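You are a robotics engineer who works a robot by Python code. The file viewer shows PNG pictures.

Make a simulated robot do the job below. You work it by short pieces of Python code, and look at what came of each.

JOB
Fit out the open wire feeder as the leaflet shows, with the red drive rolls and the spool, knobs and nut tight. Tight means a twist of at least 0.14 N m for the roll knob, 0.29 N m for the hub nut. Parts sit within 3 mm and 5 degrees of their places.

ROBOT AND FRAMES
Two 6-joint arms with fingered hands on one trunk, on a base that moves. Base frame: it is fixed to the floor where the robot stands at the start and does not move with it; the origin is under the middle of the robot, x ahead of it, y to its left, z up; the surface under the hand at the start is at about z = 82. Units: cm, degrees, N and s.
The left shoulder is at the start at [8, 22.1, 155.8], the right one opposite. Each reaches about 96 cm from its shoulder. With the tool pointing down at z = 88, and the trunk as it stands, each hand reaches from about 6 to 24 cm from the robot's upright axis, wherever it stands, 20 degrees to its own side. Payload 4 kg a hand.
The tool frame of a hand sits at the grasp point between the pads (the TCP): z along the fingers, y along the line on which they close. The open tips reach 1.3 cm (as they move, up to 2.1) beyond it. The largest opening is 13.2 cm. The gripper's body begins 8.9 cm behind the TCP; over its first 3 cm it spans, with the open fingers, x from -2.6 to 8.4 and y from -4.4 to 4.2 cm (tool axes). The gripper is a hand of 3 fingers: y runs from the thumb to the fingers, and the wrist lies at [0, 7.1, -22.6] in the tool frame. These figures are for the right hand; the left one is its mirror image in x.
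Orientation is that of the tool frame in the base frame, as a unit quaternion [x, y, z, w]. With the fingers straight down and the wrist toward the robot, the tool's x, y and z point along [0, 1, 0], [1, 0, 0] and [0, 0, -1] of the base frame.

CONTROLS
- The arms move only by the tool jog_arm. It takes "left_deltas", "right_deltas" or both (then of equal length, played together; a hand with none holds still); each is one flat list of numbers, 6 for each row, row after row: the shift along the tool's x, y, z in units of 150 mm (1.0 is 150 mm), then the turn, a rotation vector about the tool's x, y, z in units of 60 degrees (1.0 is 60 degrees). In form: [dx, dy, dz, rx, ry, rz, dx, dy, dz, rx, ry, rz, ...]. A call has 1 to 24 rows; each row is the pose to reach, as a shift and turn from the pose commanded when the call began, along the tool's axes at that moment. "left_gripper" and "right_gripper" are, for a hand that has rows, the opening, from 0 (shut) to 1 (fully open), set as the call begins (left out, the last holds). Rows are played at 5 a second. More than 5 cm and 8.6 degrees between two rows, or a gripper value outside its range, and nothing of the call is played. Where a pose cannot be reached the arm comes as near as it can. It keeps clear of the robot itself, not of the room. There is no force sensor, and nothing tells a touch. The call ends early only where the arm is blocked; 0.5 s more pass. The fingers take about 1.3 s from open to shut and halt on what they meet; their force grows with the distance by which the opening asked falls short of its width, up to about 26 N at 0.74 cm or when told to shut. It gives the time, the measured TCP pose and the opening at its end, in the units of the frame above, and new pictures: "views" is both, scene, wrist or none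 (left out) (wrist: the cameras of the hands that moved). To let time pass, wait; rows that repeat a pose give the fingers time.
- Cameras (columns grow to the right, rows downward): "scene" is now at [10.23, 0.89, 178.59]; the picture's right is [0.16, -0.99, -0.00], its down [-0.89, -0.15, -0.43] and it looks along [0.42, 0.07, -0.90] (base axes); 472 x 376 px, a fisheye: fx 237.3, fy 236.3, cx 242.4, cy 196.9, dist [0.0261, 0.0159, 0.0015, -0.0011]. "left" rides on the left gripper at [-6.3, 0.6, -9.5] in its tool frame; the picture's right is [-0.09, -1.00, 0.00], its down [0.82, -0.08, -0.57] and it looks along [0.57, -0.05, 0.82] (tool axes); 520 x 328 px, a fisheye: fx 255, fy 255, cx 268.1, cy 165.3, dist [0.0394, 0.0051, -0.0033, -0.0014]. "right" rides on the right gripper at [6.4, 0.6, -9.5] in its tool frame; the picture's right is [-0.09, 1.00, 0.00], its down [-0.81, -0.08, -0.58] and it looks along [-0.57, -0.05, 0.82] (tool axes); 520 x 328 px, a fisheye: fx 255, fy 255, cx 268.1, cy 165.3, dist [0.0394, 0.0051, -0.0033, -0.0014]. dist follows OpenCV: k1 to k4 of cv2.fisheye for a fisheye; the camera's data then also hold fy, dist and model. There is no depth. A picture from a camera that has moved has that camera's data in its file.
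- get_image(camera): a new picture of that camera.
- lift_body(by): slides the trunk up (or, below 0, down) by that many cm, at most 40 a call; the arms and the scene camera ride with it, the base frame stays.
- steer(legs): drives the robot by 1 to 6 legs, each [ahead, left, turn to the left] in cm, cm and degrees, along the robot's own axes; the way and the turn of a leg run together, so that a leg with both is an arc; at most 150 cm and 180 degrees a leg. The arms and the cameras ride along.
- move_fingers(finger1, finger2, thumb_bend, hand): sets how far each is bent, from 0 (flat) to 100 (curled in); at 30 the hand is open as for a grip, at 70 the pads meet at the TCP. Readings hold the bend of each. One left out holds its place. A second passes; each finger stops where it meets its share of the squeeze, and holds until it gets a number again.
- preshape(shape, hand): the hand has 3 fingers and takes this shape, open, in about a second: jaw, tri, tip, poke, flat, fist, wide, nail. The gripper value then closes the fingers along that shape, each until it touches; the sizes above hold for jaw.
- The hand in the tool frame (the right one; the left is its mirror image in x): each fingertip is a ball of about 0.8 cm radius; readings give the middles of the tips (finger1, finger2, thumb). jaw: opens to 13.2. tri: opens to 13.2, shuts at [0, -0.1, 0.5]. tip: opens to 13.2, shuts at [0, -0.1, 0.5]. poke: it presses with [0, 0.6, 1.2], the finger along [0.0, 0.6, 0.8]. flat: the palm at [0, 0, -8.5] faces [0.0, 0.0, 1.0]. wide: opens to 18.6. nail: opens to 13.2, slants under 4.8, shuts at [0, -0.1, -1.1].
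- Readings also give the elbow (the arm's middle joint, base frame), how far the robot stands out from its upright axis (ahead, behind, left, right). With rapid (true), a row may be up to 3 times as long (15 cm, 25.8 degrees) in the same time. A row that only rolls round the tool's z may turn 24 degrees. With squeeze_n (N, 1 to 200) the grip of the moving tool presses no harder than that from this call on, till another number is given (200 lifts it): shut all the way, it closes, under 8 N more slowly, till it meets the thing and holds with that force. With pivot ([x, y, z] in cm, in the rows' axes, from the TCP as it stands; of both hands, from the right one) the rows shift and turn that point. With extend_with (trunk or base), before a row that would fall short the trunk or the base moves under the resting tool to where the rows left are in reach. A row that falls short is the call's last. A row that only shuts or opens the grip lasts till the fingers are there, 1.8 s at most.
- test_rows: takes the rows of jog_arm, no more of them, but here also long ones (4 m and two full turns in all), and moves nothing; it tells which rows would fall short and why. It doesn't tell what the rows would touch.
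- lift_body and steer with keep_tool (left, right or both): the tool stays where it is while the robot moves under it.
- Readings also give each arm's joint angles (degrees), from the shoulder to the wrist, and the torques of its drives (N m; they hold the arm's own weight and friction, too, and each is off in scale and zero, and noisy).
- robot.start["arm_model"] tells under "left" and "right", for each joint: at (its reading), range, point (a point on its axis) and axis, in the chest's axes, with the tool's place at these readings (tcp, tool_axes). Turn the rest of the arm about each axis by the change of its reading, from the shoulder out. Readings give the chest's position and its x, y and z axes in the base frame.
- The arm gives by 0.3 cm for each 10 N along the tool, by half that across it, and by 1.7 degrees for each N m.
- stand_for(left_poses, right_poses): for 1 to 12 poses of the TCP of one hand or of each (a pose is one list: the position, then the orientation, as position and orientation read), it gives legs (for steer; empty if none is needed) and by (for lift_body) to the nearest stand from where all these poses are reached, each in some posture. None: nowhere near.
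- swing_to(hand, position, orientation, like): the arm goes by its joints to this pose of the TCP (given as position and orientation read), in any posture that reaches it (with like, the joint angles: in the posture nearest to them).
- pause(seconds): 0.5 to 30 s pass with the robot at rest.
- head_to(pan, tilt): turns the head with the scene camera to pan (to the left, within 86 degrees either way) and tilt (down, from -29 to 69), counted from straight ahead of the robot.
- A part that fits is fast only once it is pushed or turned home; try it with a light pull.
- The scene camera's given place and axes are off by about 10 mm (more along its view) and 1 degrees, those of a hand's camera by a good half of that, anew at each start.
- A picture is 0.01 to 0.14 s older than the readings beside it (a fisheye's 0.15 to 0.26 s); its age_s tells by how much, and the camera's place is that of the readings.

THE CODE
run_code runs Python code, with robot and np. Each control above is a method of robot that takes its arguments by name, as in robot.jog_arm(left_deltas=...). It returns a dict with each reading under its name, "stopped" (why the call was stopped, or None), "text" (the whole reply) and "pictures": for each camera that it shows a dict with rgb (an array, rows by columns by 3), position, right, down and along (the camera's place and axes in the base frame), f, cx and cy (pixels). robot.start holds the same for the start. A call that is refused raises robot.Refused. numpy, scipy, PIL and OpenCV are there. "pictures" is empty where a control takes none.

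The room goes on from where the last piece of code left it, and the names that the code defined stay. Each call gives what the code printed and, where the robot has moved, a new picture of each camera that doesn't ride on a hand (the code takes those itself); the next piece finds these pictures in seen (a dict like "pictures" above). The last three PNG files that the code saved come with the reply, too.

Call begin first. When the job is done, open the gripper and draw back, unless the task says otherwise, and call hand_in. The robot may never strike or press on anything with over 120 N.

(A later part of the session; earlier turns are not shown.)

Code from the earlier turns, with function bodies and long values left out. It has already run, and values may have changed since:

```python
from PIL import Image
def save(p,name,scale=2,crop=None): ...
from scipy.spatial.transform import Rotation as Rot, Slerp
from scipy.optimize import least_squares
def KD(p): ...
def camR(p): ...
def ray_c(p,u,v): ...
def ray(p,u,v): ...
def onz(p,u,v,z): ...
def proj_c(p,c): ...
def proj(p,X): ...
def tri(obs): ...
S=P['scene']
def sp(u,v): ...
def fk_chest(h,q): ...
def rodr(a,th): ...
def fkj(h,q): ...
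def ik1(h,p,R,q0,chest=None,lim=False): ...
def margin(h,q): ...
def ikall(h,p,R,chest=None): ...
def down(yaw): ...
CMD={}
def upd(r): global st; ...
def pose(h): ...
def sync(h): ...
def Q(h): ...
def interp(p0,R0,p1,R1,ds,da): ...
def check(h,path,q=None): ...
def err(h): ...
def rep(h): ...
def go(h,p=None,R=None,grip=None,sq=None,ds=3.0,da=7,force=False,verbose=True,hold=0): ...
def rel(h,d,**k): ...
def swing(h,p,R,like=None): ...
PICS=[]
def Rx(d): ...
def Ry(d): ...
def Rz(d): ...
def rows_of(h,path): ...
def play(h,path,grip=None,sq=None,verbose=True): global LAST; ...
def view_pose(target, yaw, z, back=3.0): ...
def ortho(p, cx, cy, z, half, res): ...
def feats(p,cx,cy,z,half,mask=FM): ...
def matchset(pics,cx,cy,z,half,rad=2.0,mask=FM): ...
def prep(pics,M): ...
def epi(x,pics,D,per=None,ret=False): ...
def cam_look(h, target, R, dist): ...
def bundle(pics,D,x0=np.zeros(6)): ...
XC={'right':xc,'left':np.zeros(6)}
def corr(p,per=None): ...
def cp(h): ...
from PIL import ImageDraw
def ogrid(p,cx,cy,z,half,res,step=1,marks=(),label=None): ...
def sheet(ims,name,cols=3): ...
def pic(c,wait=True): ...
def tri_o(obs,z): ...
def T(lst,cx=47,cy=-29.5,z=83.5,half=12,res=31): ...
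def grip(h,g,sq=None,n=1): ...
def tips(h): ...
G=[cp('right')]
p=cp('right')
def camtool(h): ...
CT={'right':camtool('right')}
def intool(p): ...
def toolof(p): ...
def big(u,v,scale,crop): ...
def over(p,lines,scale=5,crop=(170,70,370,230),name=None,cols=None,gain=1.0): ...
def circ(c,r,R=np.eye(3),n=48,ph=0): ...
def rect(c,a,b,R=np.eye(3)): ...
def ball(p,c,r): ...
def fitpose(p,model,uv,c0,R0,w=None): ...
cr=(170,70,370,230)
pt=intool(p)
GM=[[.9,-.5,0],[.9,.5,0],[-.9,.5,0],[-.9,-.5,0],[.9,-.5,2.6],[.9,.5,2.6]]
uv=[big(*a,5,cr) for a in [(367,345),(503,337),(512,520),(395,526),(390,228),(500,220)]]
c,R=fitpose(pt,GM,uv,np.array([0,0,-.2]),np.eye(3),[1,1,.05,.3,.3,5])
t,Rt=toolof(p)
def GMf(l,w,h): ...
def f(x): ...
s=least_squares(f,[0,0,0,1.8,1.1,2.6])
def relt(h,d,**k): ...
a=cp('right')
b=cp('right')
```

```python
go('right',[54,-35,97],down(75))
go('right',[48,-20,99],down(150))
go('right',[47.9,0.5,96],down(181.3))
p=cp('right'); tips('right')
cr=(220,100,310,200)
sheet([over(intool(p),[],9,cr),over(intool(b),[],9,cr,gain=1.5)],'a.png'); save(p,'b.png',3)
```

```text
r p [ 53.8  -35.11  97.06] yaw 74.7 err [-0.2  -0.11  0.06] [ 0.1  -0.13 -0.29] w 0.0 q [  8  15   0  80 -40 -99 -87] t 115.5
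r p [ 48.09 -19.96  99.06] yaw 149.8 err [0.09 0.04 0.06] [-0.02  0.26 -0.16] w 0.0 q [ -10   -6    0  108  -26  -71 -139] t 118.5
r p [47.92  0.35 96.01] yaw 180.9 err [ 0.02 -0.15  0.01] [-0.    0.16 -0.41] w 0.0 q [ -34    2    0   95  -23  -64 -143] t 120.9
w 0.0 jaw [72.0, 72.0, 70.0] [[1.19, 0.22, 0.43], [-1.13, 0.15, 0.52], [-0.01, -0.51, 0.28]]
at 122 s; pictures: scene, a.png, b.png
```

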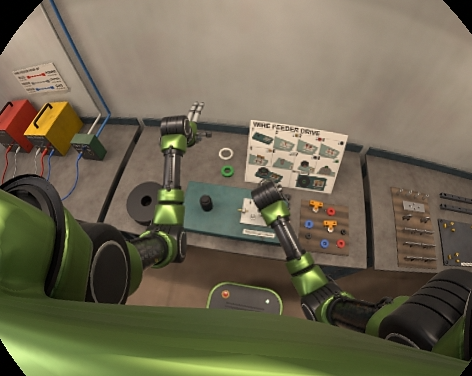

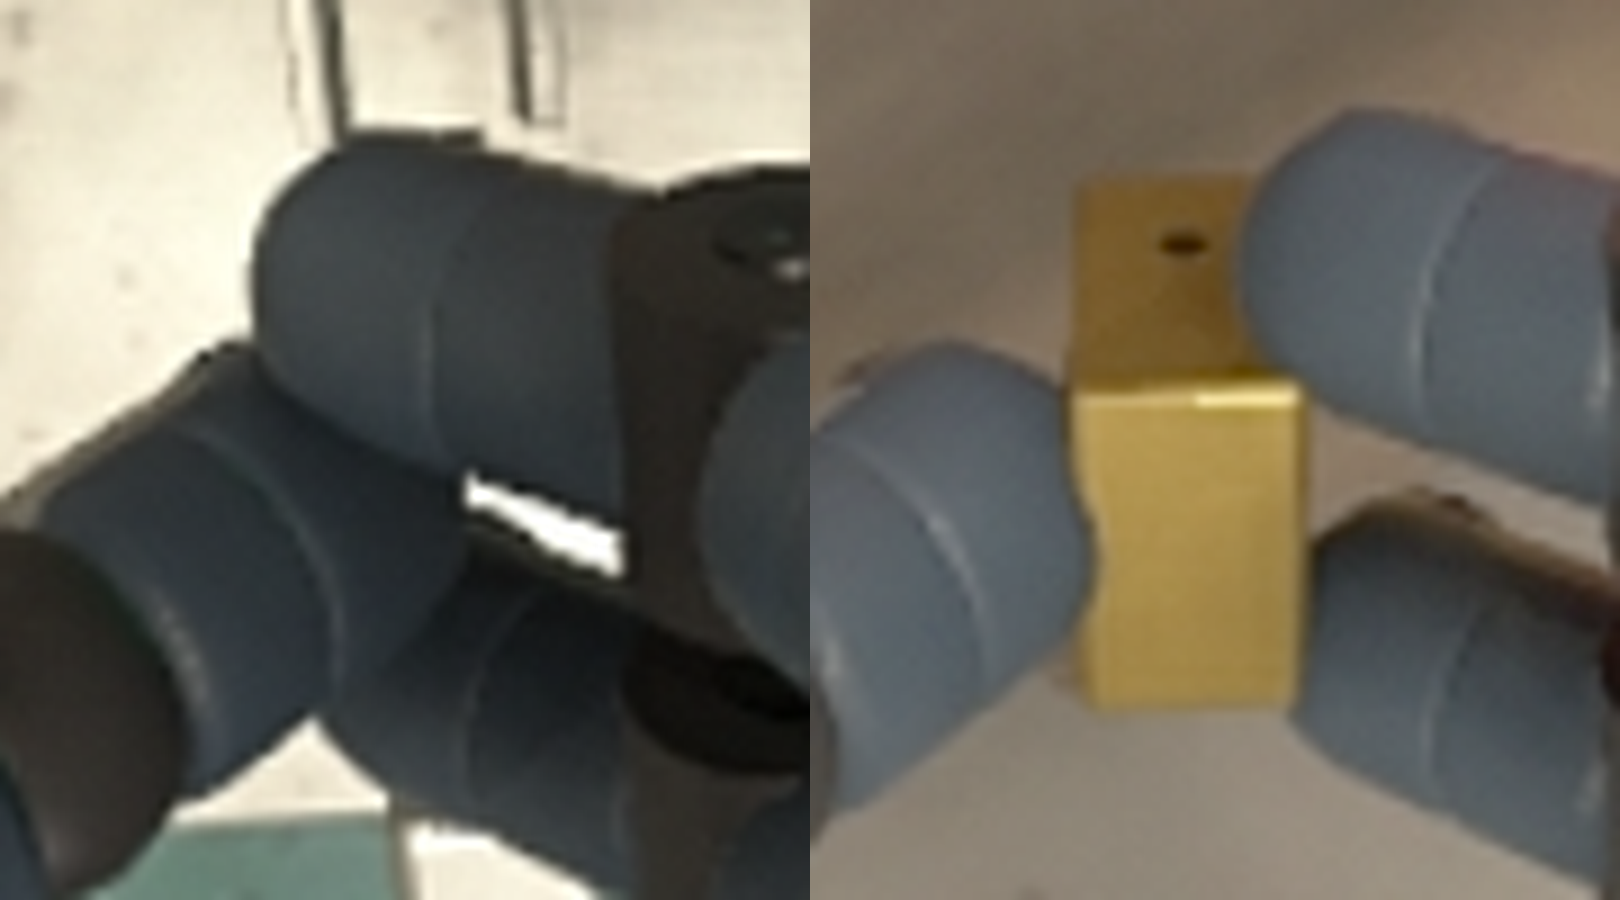

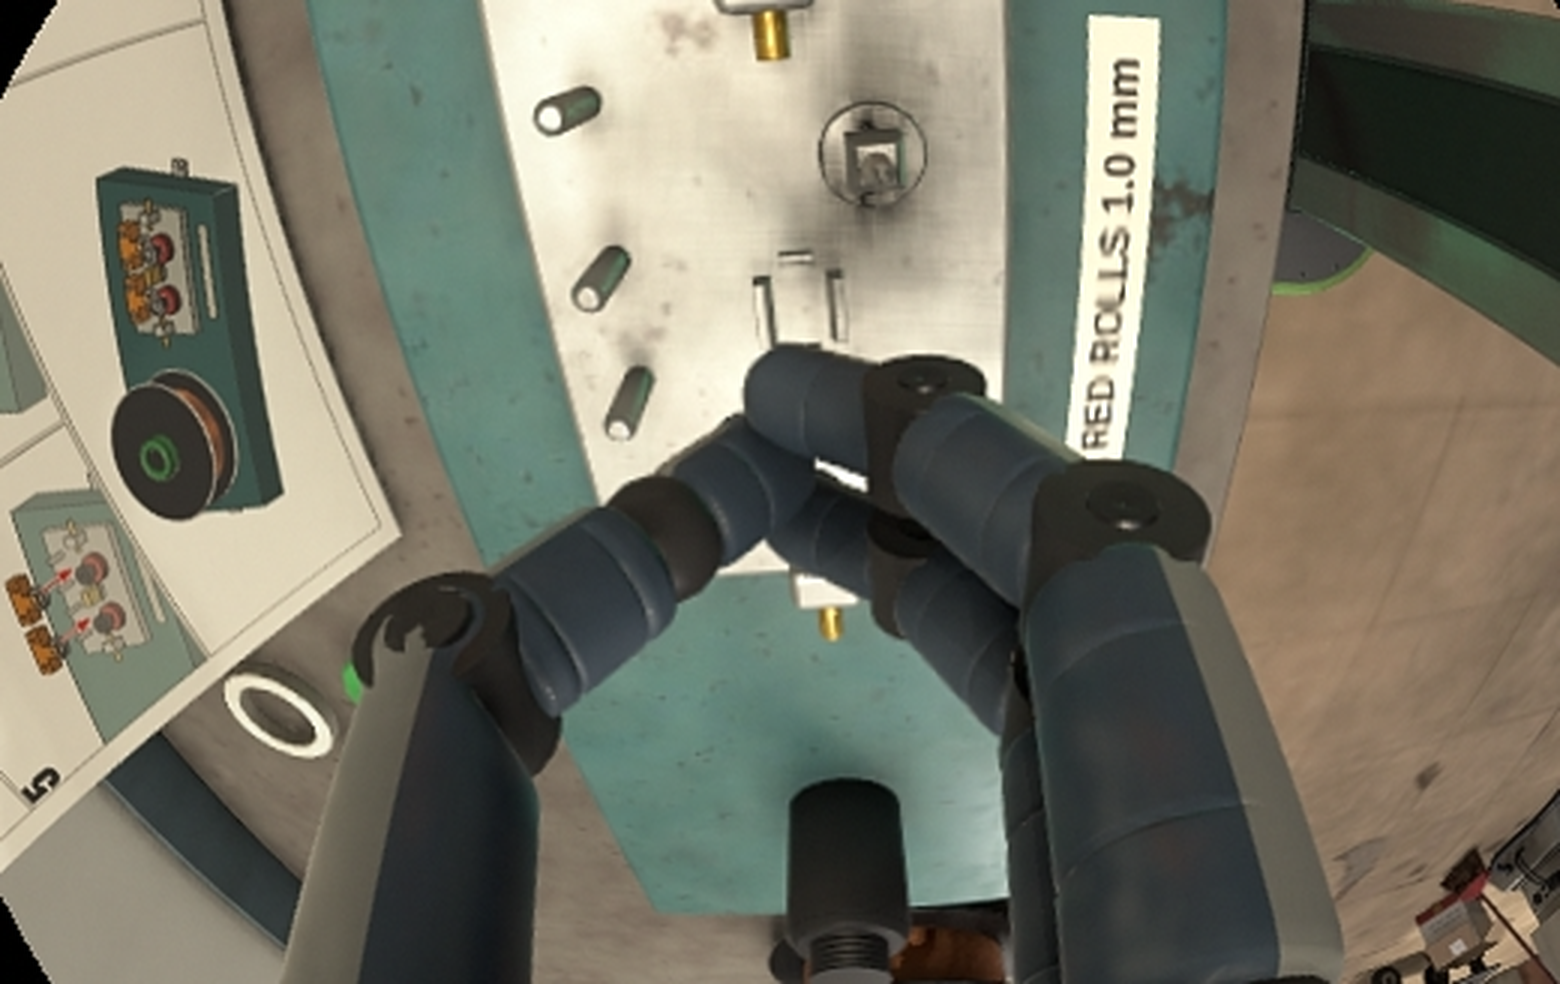

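```python
print(LAST['text'])
save(seen['scene'],'s.png',8,(280,170,400,280))
go('right',[46,-20,99],down(150),grip=1)
go('right',[49,-35,97],down(100))
p=cp('right'); save(p,'b.png',3)
```

```text
t: 120.9
left_position: [71.84, 30.46, 112.33]
left_orientation: [0.593, 0.597, 0.382, 0.382]
left_gripper_width: 13.19
left_shape: jaw
left_bend: [30.0, 30.0, 30.0]
left_fingertips: [[-1.13, 7.45, 0.52], [1.17, 7.41, 0.53], [0.03, -7.49, 0.43]]
left_joint angles: [10.3, 14.9, 0.0, 94.6, 4.6, -84.3, -9.6]
left_joint torques: [-0.36, 10.93, 0.91, 9.74, 0.24, 0.47, 0.15]
left_elbow: [21.08, 24.64, 120.6]
right_position: [47.92, 0.35, 96.01]
right_orientation: [0.713, -0.702, -0.001, 0.001]
right_gripper_width: 0.0
right_shape: jaw
right_bend: [72.0, 72.0, 70.0]
right_fingertips: [[1.19, 0.22, 0.43], [-1.13, 0.15, 0.52], [-0.01, -0.51, 0.28]]
right_joint angles: [-34.2, 2.1, 0.0, 94.7, -23.1, -63.8, -142.6]
right_joint torques: [0.33, 5.53, 1.56, 5.55, -0.22, 0.44, 0.05]
right_elbow: [12.26, -19.54, 118.4]
right joints allow a turn about the tool's z of: [90.0, -20.0]
trunk travel left (down, up): [-81.1, 2.9]
robot x, y, heading: [0.14, -0.02, 0.2]
stands out: [76.4, 29.0, 35.0, 31.9]
chest position: [0.36, 0.12, 155.84]
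chest axes: [[1.0, 0.0, -0.0023], [0.0, 1.0, -0.0007], [0.0023, 0.0007, 1.0]]
head pan, tilt: [9.4, 64.6]
r p [ 46.06 -20.17  98.96] yaw 149.8 err [ 0.06 -0.17 -0.04] [-0.04 -0.16 -0.16] w 13.11 q [ -10   -9    0  111  -26  -71 -138] t 125.8
r p [ 49.21 -34.95  96.92] yaw 100.3 err [ 0.21  0.05 -0.08] [ 0.01 -0.11  0.33] w 13.11 q [   9    3    0   96  -38  -84 -110] t 128.6
at 129 s; pictures: scene, s.png, b.png
```

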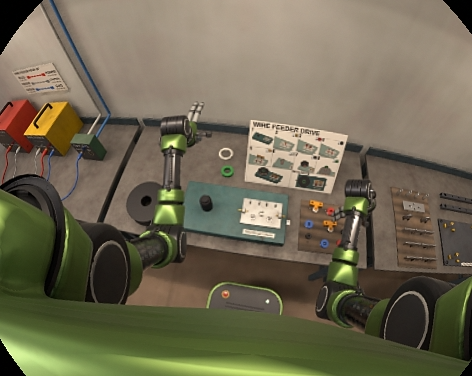

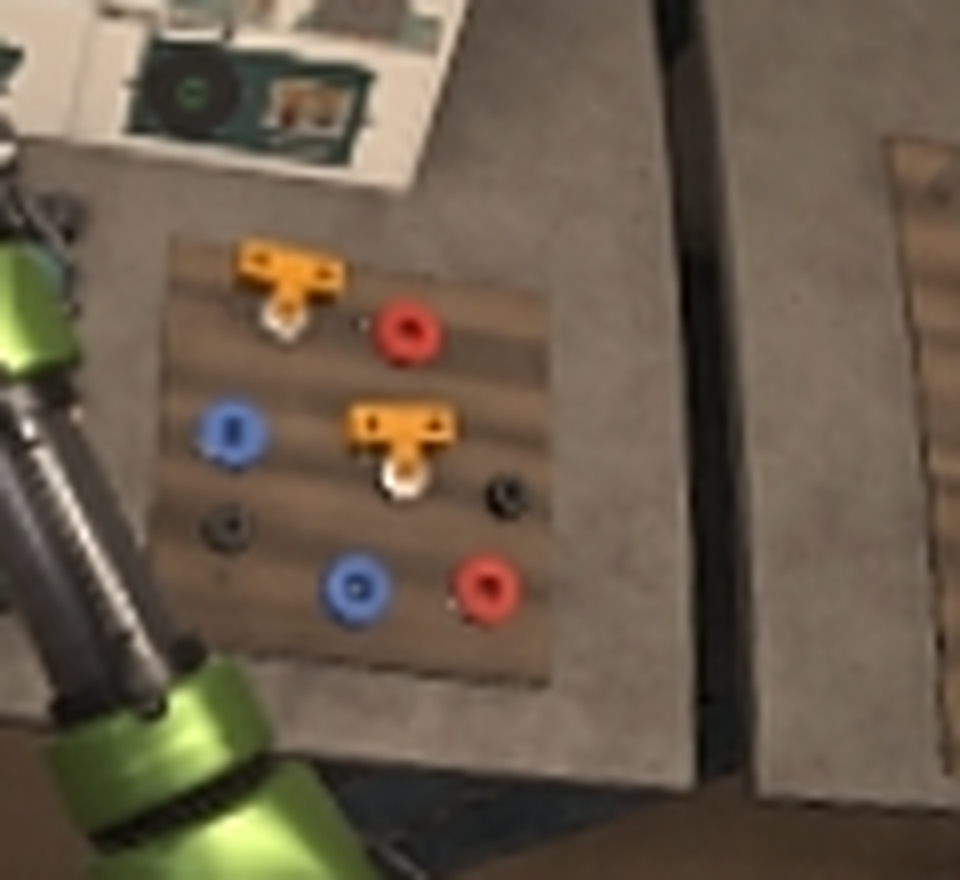

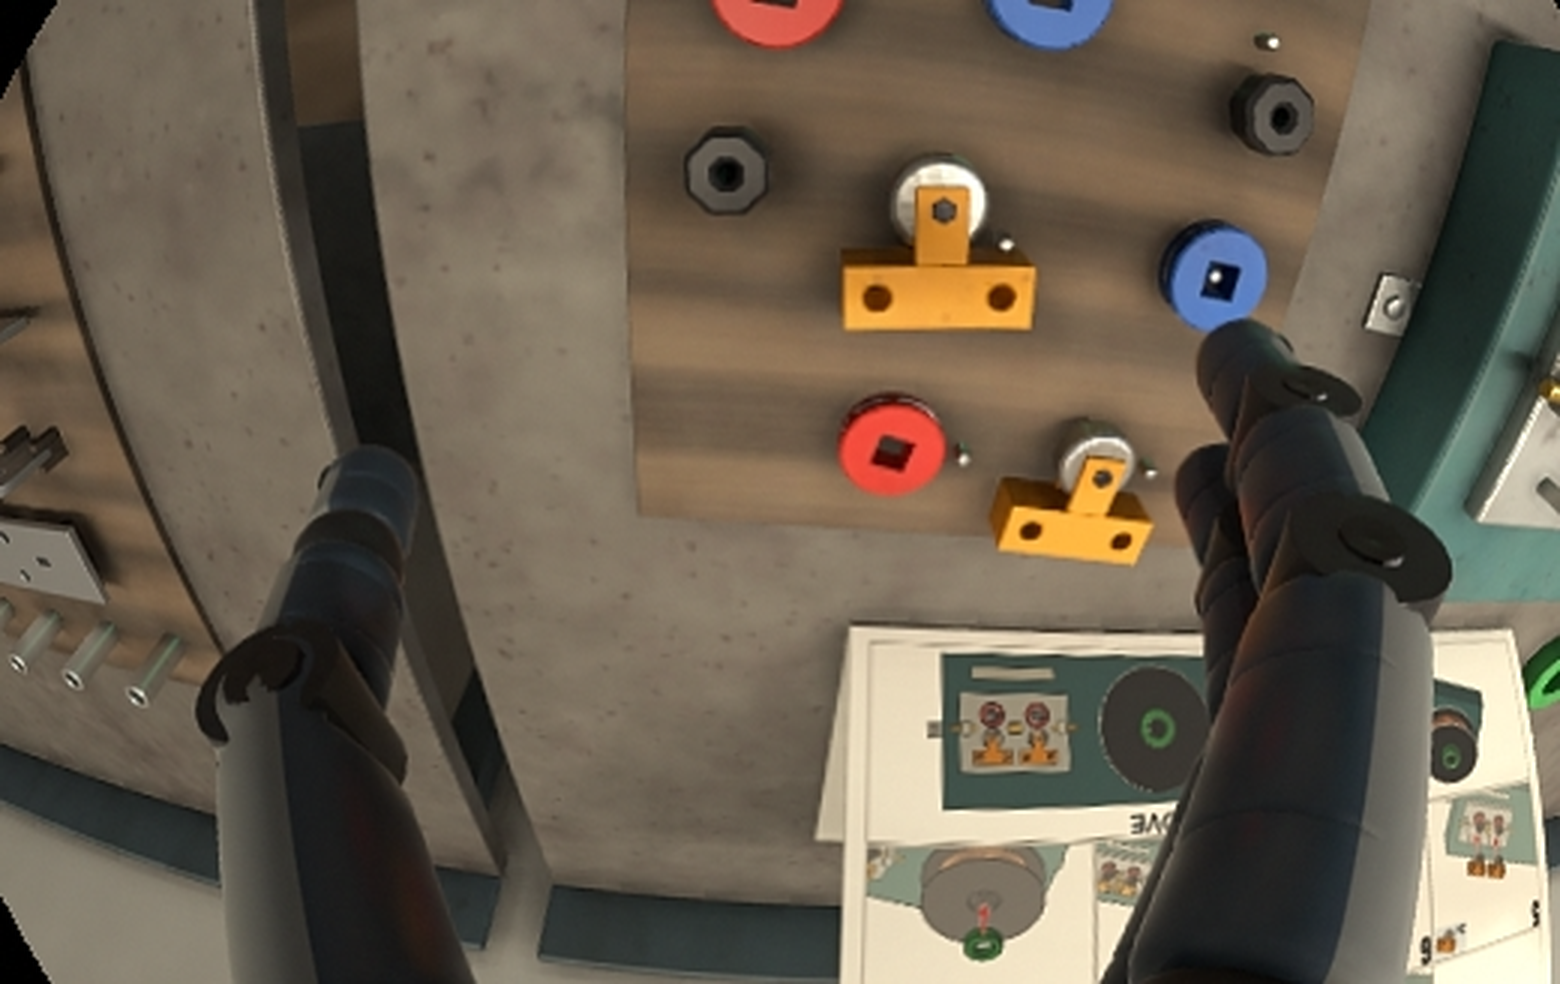

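```python
s1=pic('scene')
save(s1,'s.png',3.5)
d=np.abs(s1['rgb'].astype(int)-S['rgb'].astype(int)).sum(2)
Image.fromarray(np.clip(d*3,0,255).astype(np.uint8)).resize((472*3,376*3),Image.NEAREST).save('d.png')
```

```text
at 130 s; pictures: scene, s.png, d.png
```

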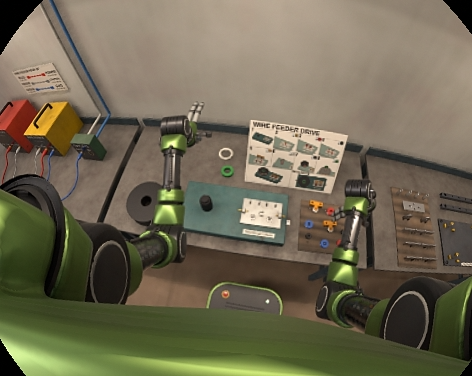

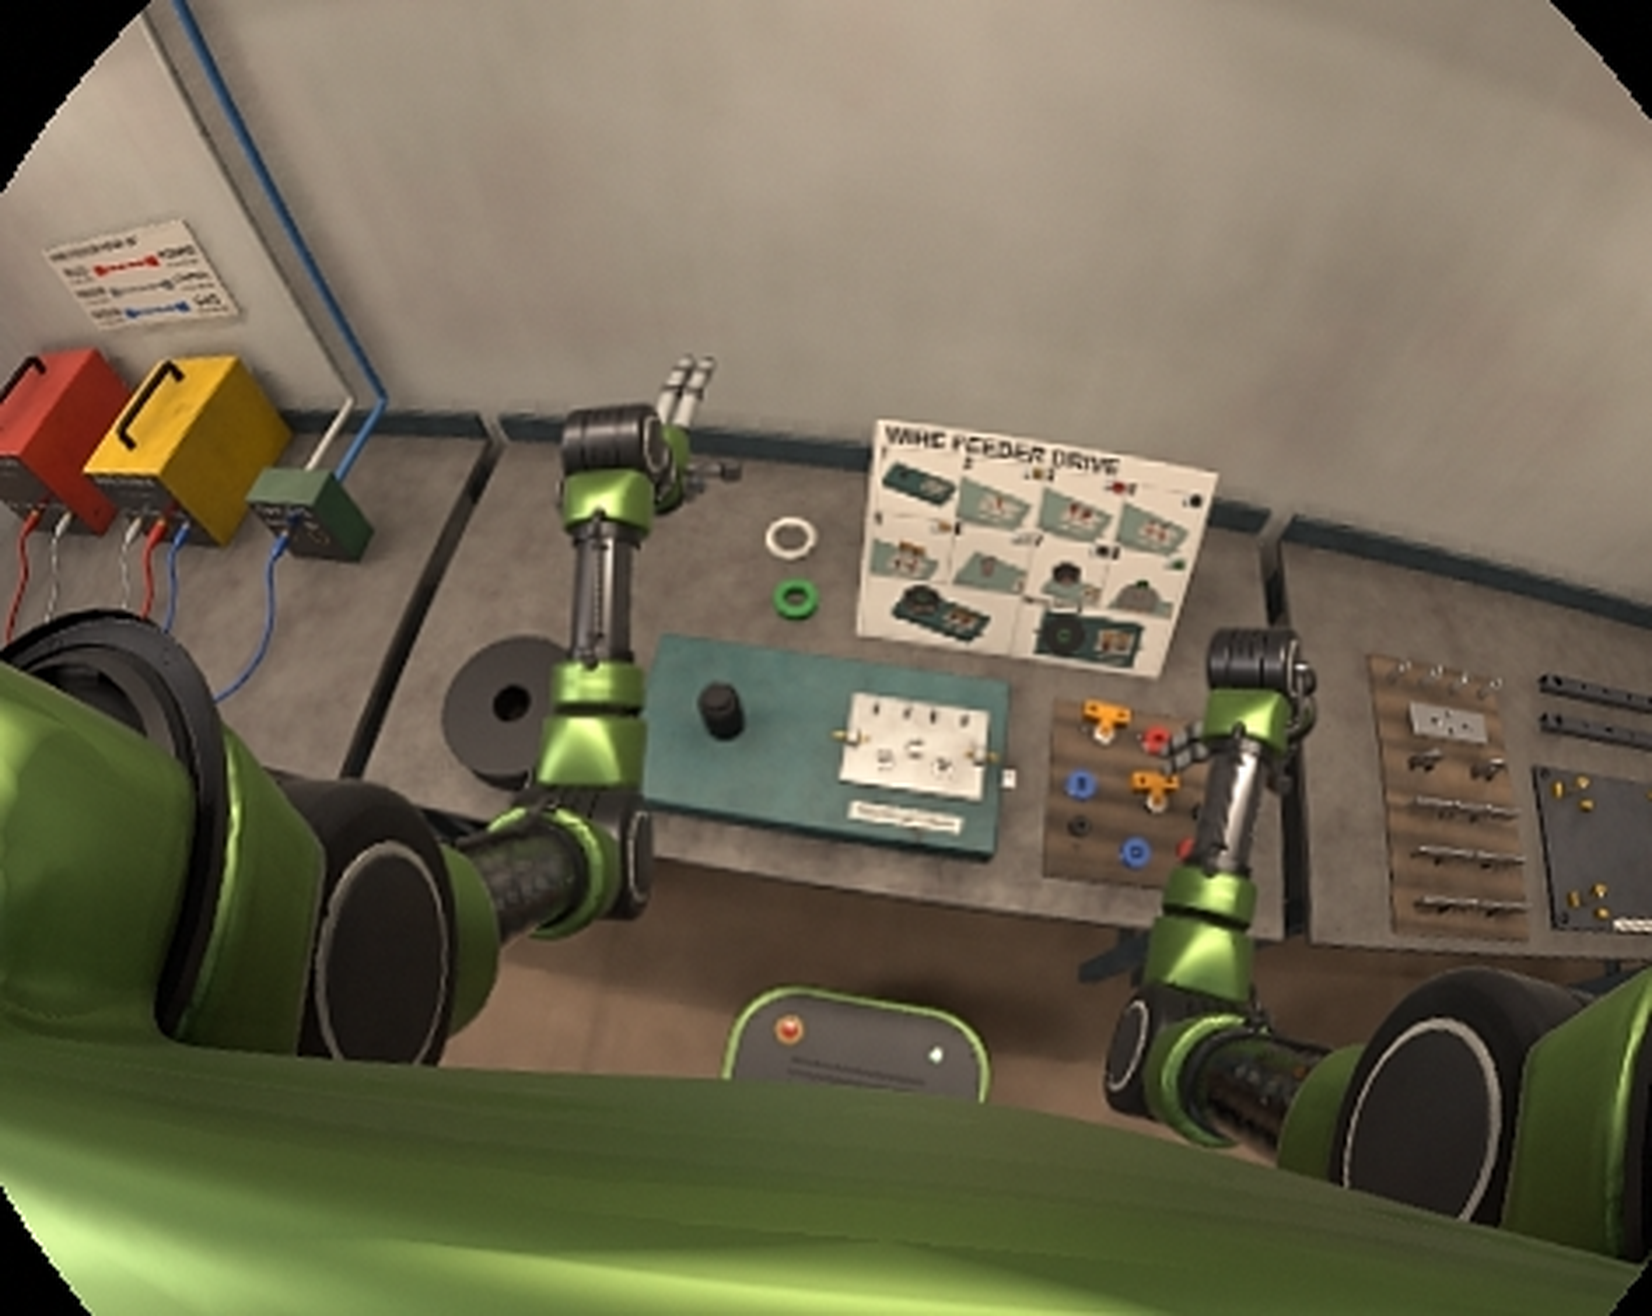

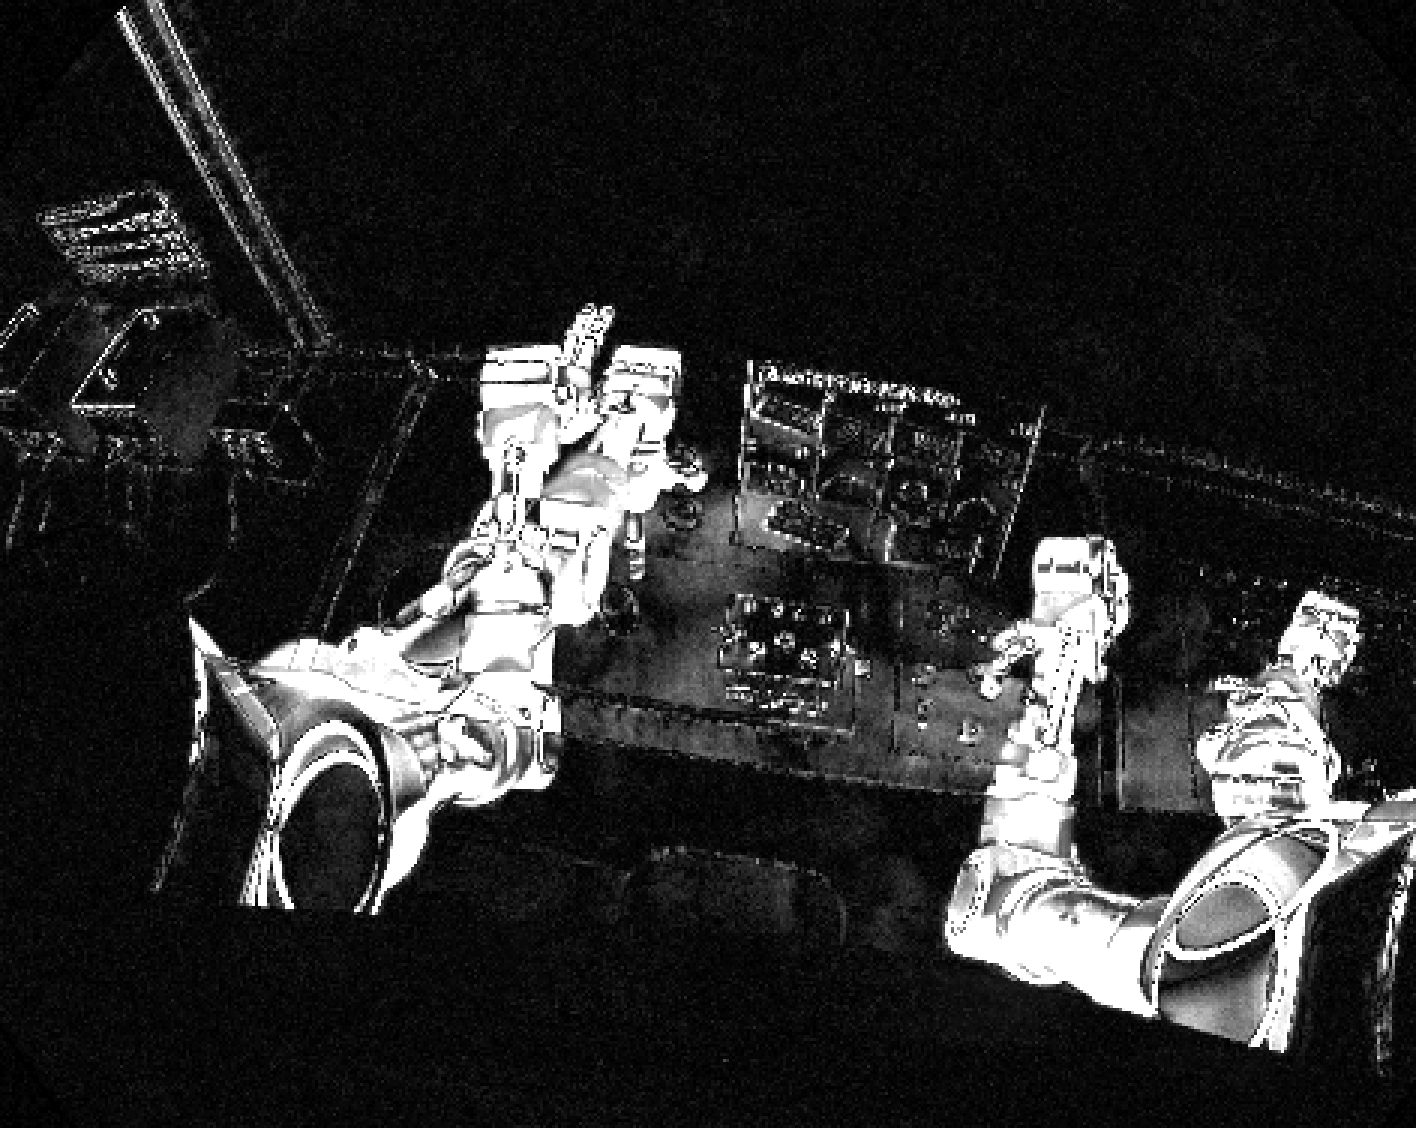

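```python
go('right',[50,-51,99],down(100)); a=cp('right')
go('right',[66,-46,100],down(130)@Ry(-10)); b=cp('right')
save(a,'a.png',3); save(b,'b.png',3)
```

```text
r p [ 50.12 -51.15  98.99] yaw 99.8 err [ 0.12 -0.15 -0.01] [ 0.24 -0.09 -0.24] w 13.11 q [  28   12    0   87  -31  -74 -126] t 131.4
r p [ 66.11 -46.06 100.05] yaw 129.9 err [ 0.11 -0.06  0.05] [-0.16  0.18 -0.11] w 13.11 q [  23   26    0   68  -13  -55 -145] t 133.6
at 134 s; pictures: scene, a.png, b.png
```

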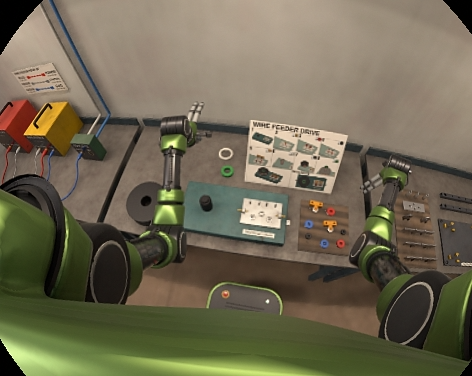

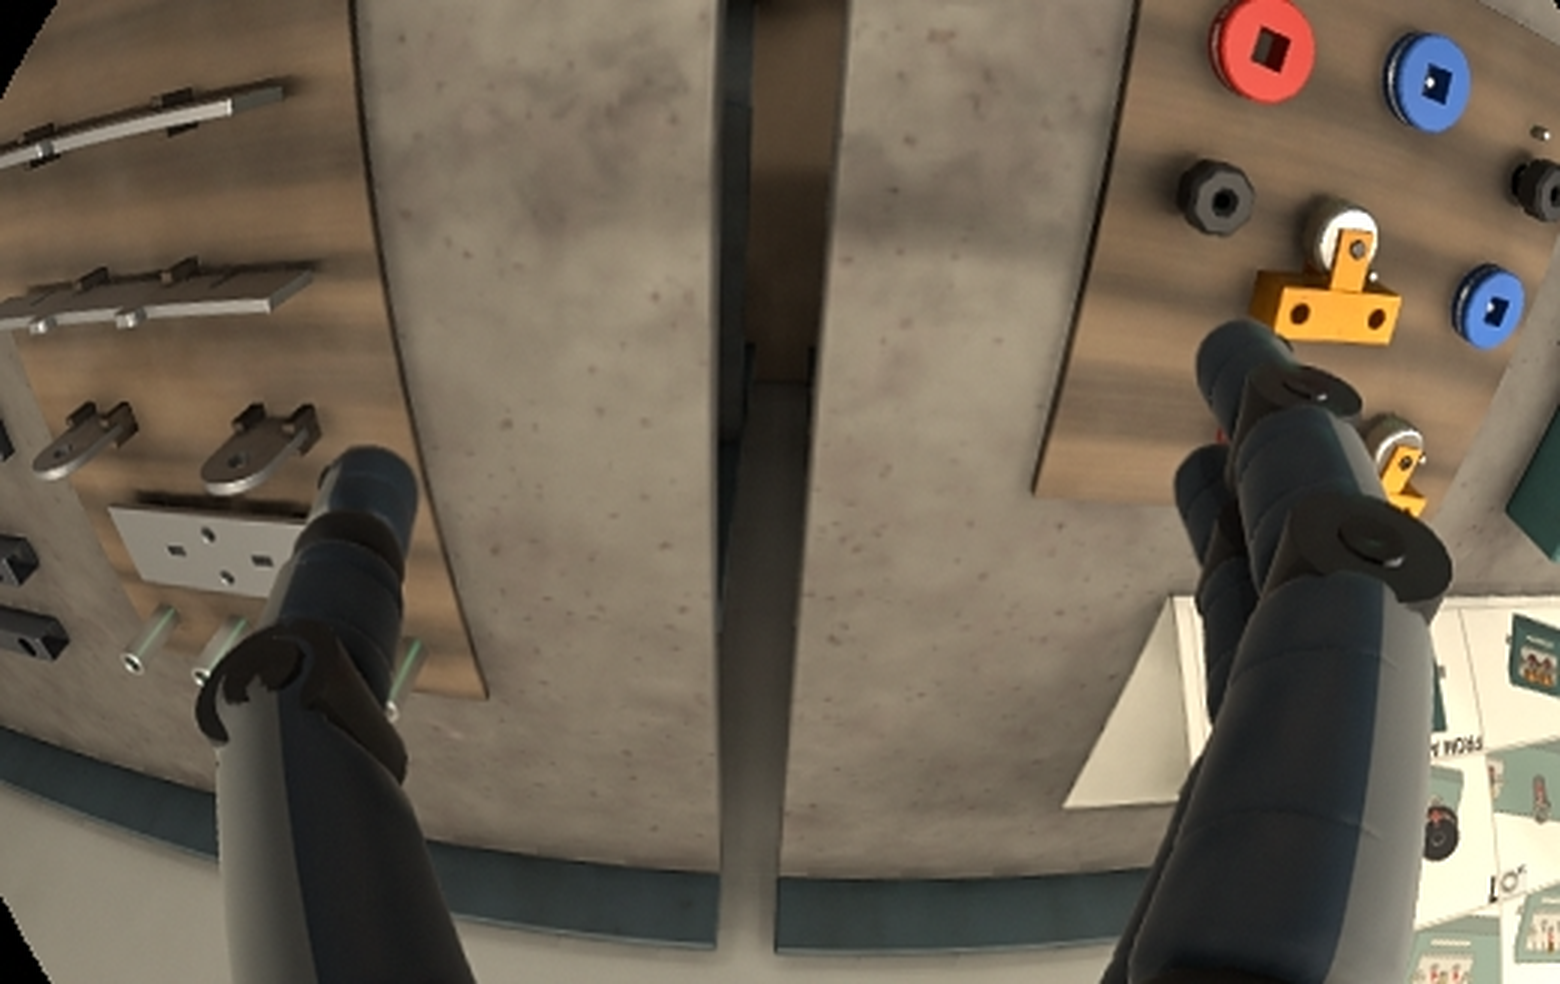

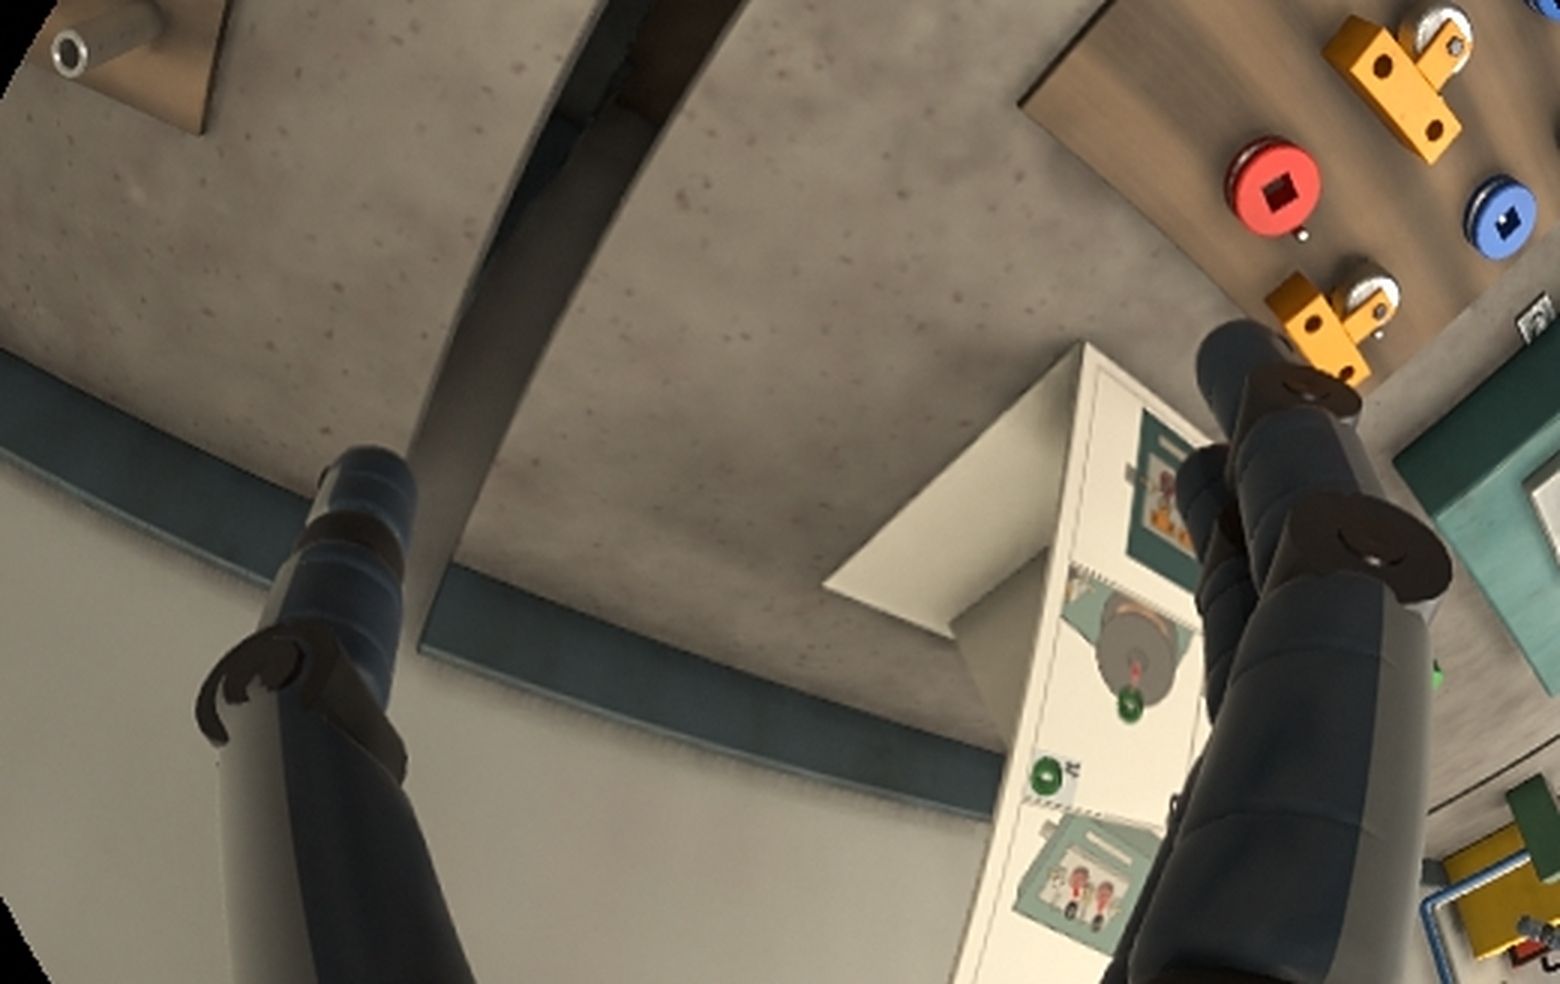

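```python
go('right',[45,-52,101],down(100))
for tgt,yaw in [([18,-58,95],70),([15,-60,86],60)]:
    print(check('right',interp(*CMD['right'],np.array(tgt,float),down(yaw),3,7)))
go('right',[17,-58,96],down(70)); a=cp('right')
save(a,'a.png',3)
```

```text
r p [ 44.98 -52.01 100.94] yaw 100.0 err [-0.02 -0.01 -0.06] [-0.08 -0.35 -0.02] w 13.11 q [  33    7    0   97  -29  -76 -133] t 136.2
(np.float64(39.041428013075645), np.float64(4.334134796360935), array([  66.86,   -9.5 ,    0.  ,  104.71,  -28.64,  -66.64, -132.12]))
(np.float64(35.48478957447881), np.float64(3.9310686037308358), array([  71.52,   -4.88,    0.  ,   85.02,  -35.24,  -56.63, -117.9 ]))
r p [ 16.88 -58.07  96.13] yaw 69.9 err [-0.12 -0.07  0.13] [-0.09  0.13 -0.15] w 13.11 q [  69  -11    0  108  -27  -67 -135] t 138.8
at 139 s; pictures: scene, a.png
```

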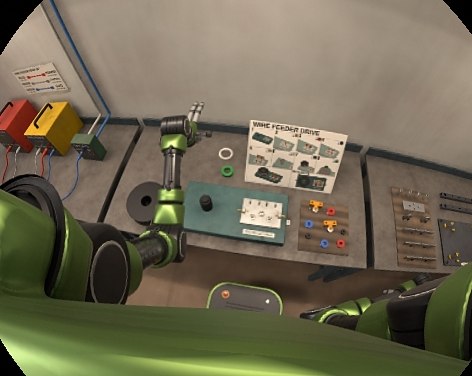

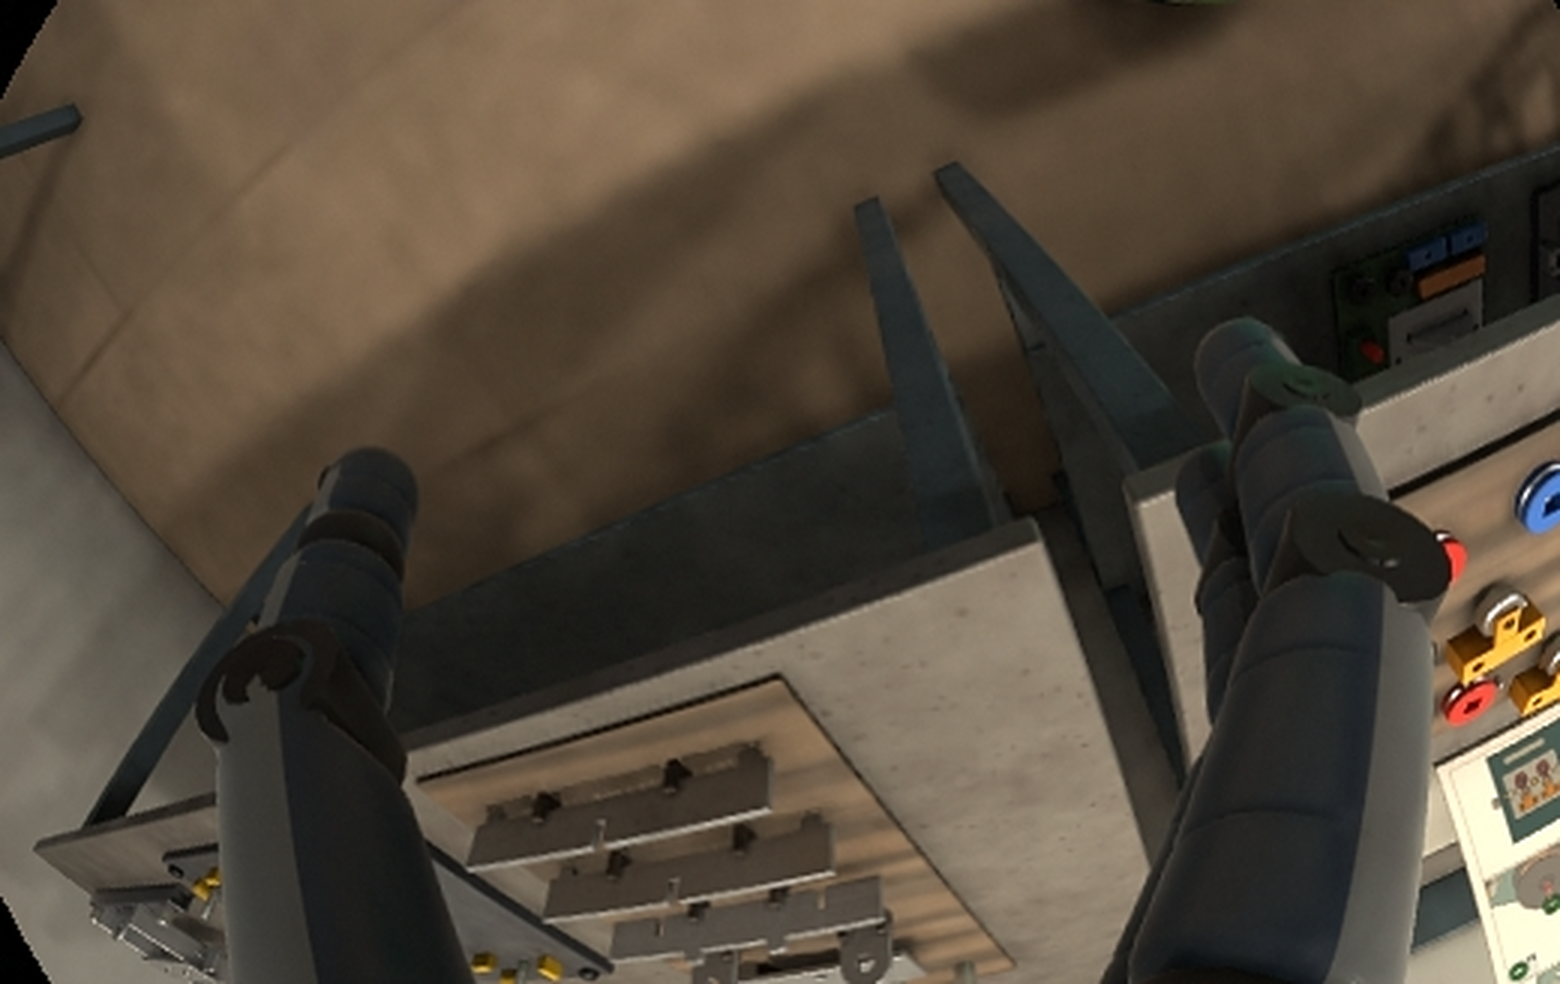

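```python
F=[a]
for p_,R_ in [([14,-60,96],down(70)@Ry(40)),([14,-60,96],down(110)@Ry(10))]:
    print(check('right',interp(*CMD['right'],np.array(p_,float),R_,3,7)))
    go('right',p_,R_); F.append(cp('right'))
over(F[1],[],3,(0,0,520,328),'a.png',gain=1.4); over(F[2],[],3,(0,0,520,328),'b.png',gain=1.4)
```

```text
(np.float64(27.93370520449551), np.float64(6.350453977852311), array([  58.57,    7.56,    0.  ,   78.88,  -54.2 ,  -87.07, -140.37]))
r p [ 14.01 -60.08  96.13] yaw 70.0 err [ 0.01 -0.08  0.13] [ 0.1   0.13 -0.  ] w 13.11 q [  59    7    0   80  -54  -87 -141] t 141.0
(np.float64(-16.720156287110285), np.float64(9.846799711706009), array([  76.22,  -11.26,    0.  ,  107.28,   -4.4 ,  -55.24, -188.72]))
Traceback (most recent call last):
  File "code30", line 5, in <module>
    go('right',p_,R_); F.append(cp('right'))
    ~~^^^^^^^^^^^^^^^
  File "code4", line 48, in go
    if (mn<1 or mj>35) and not force: raise Exception('path bad margin %.1f jump %.1f q %s'%(mn,mj,q))
                                      ^^^^^^^^^^^^^^^^^^^^^^^^^^^^^^^^^^^^^^^^^^^^^^^^^^^^^^^^^^^^^^^^
Exception: path bad margin -16.7 jump 9.8 q [  76.22  -11.26    0.    107.28   -4.4   -55.24 -188.72]
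at 142 s; pictures: scene
```

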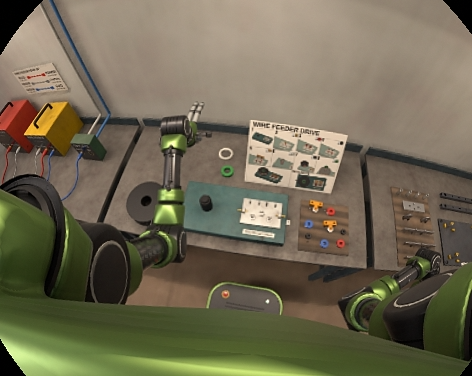

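```python
over(F[1],[],3,(0,0,520,328),'a.png',gain=1.4)
r=upd(robot.head_to(pan=-80,tilt=50)); h1=pic('scene'); save(h1,'b.png',3)
r=upd(robot.head_to(pan=80,tilt=50)); h2=pic('scene'); save(h2,'c.png',3)
```

```text
at 147 s; pictures: scene, a.png, b.png, c.png
```

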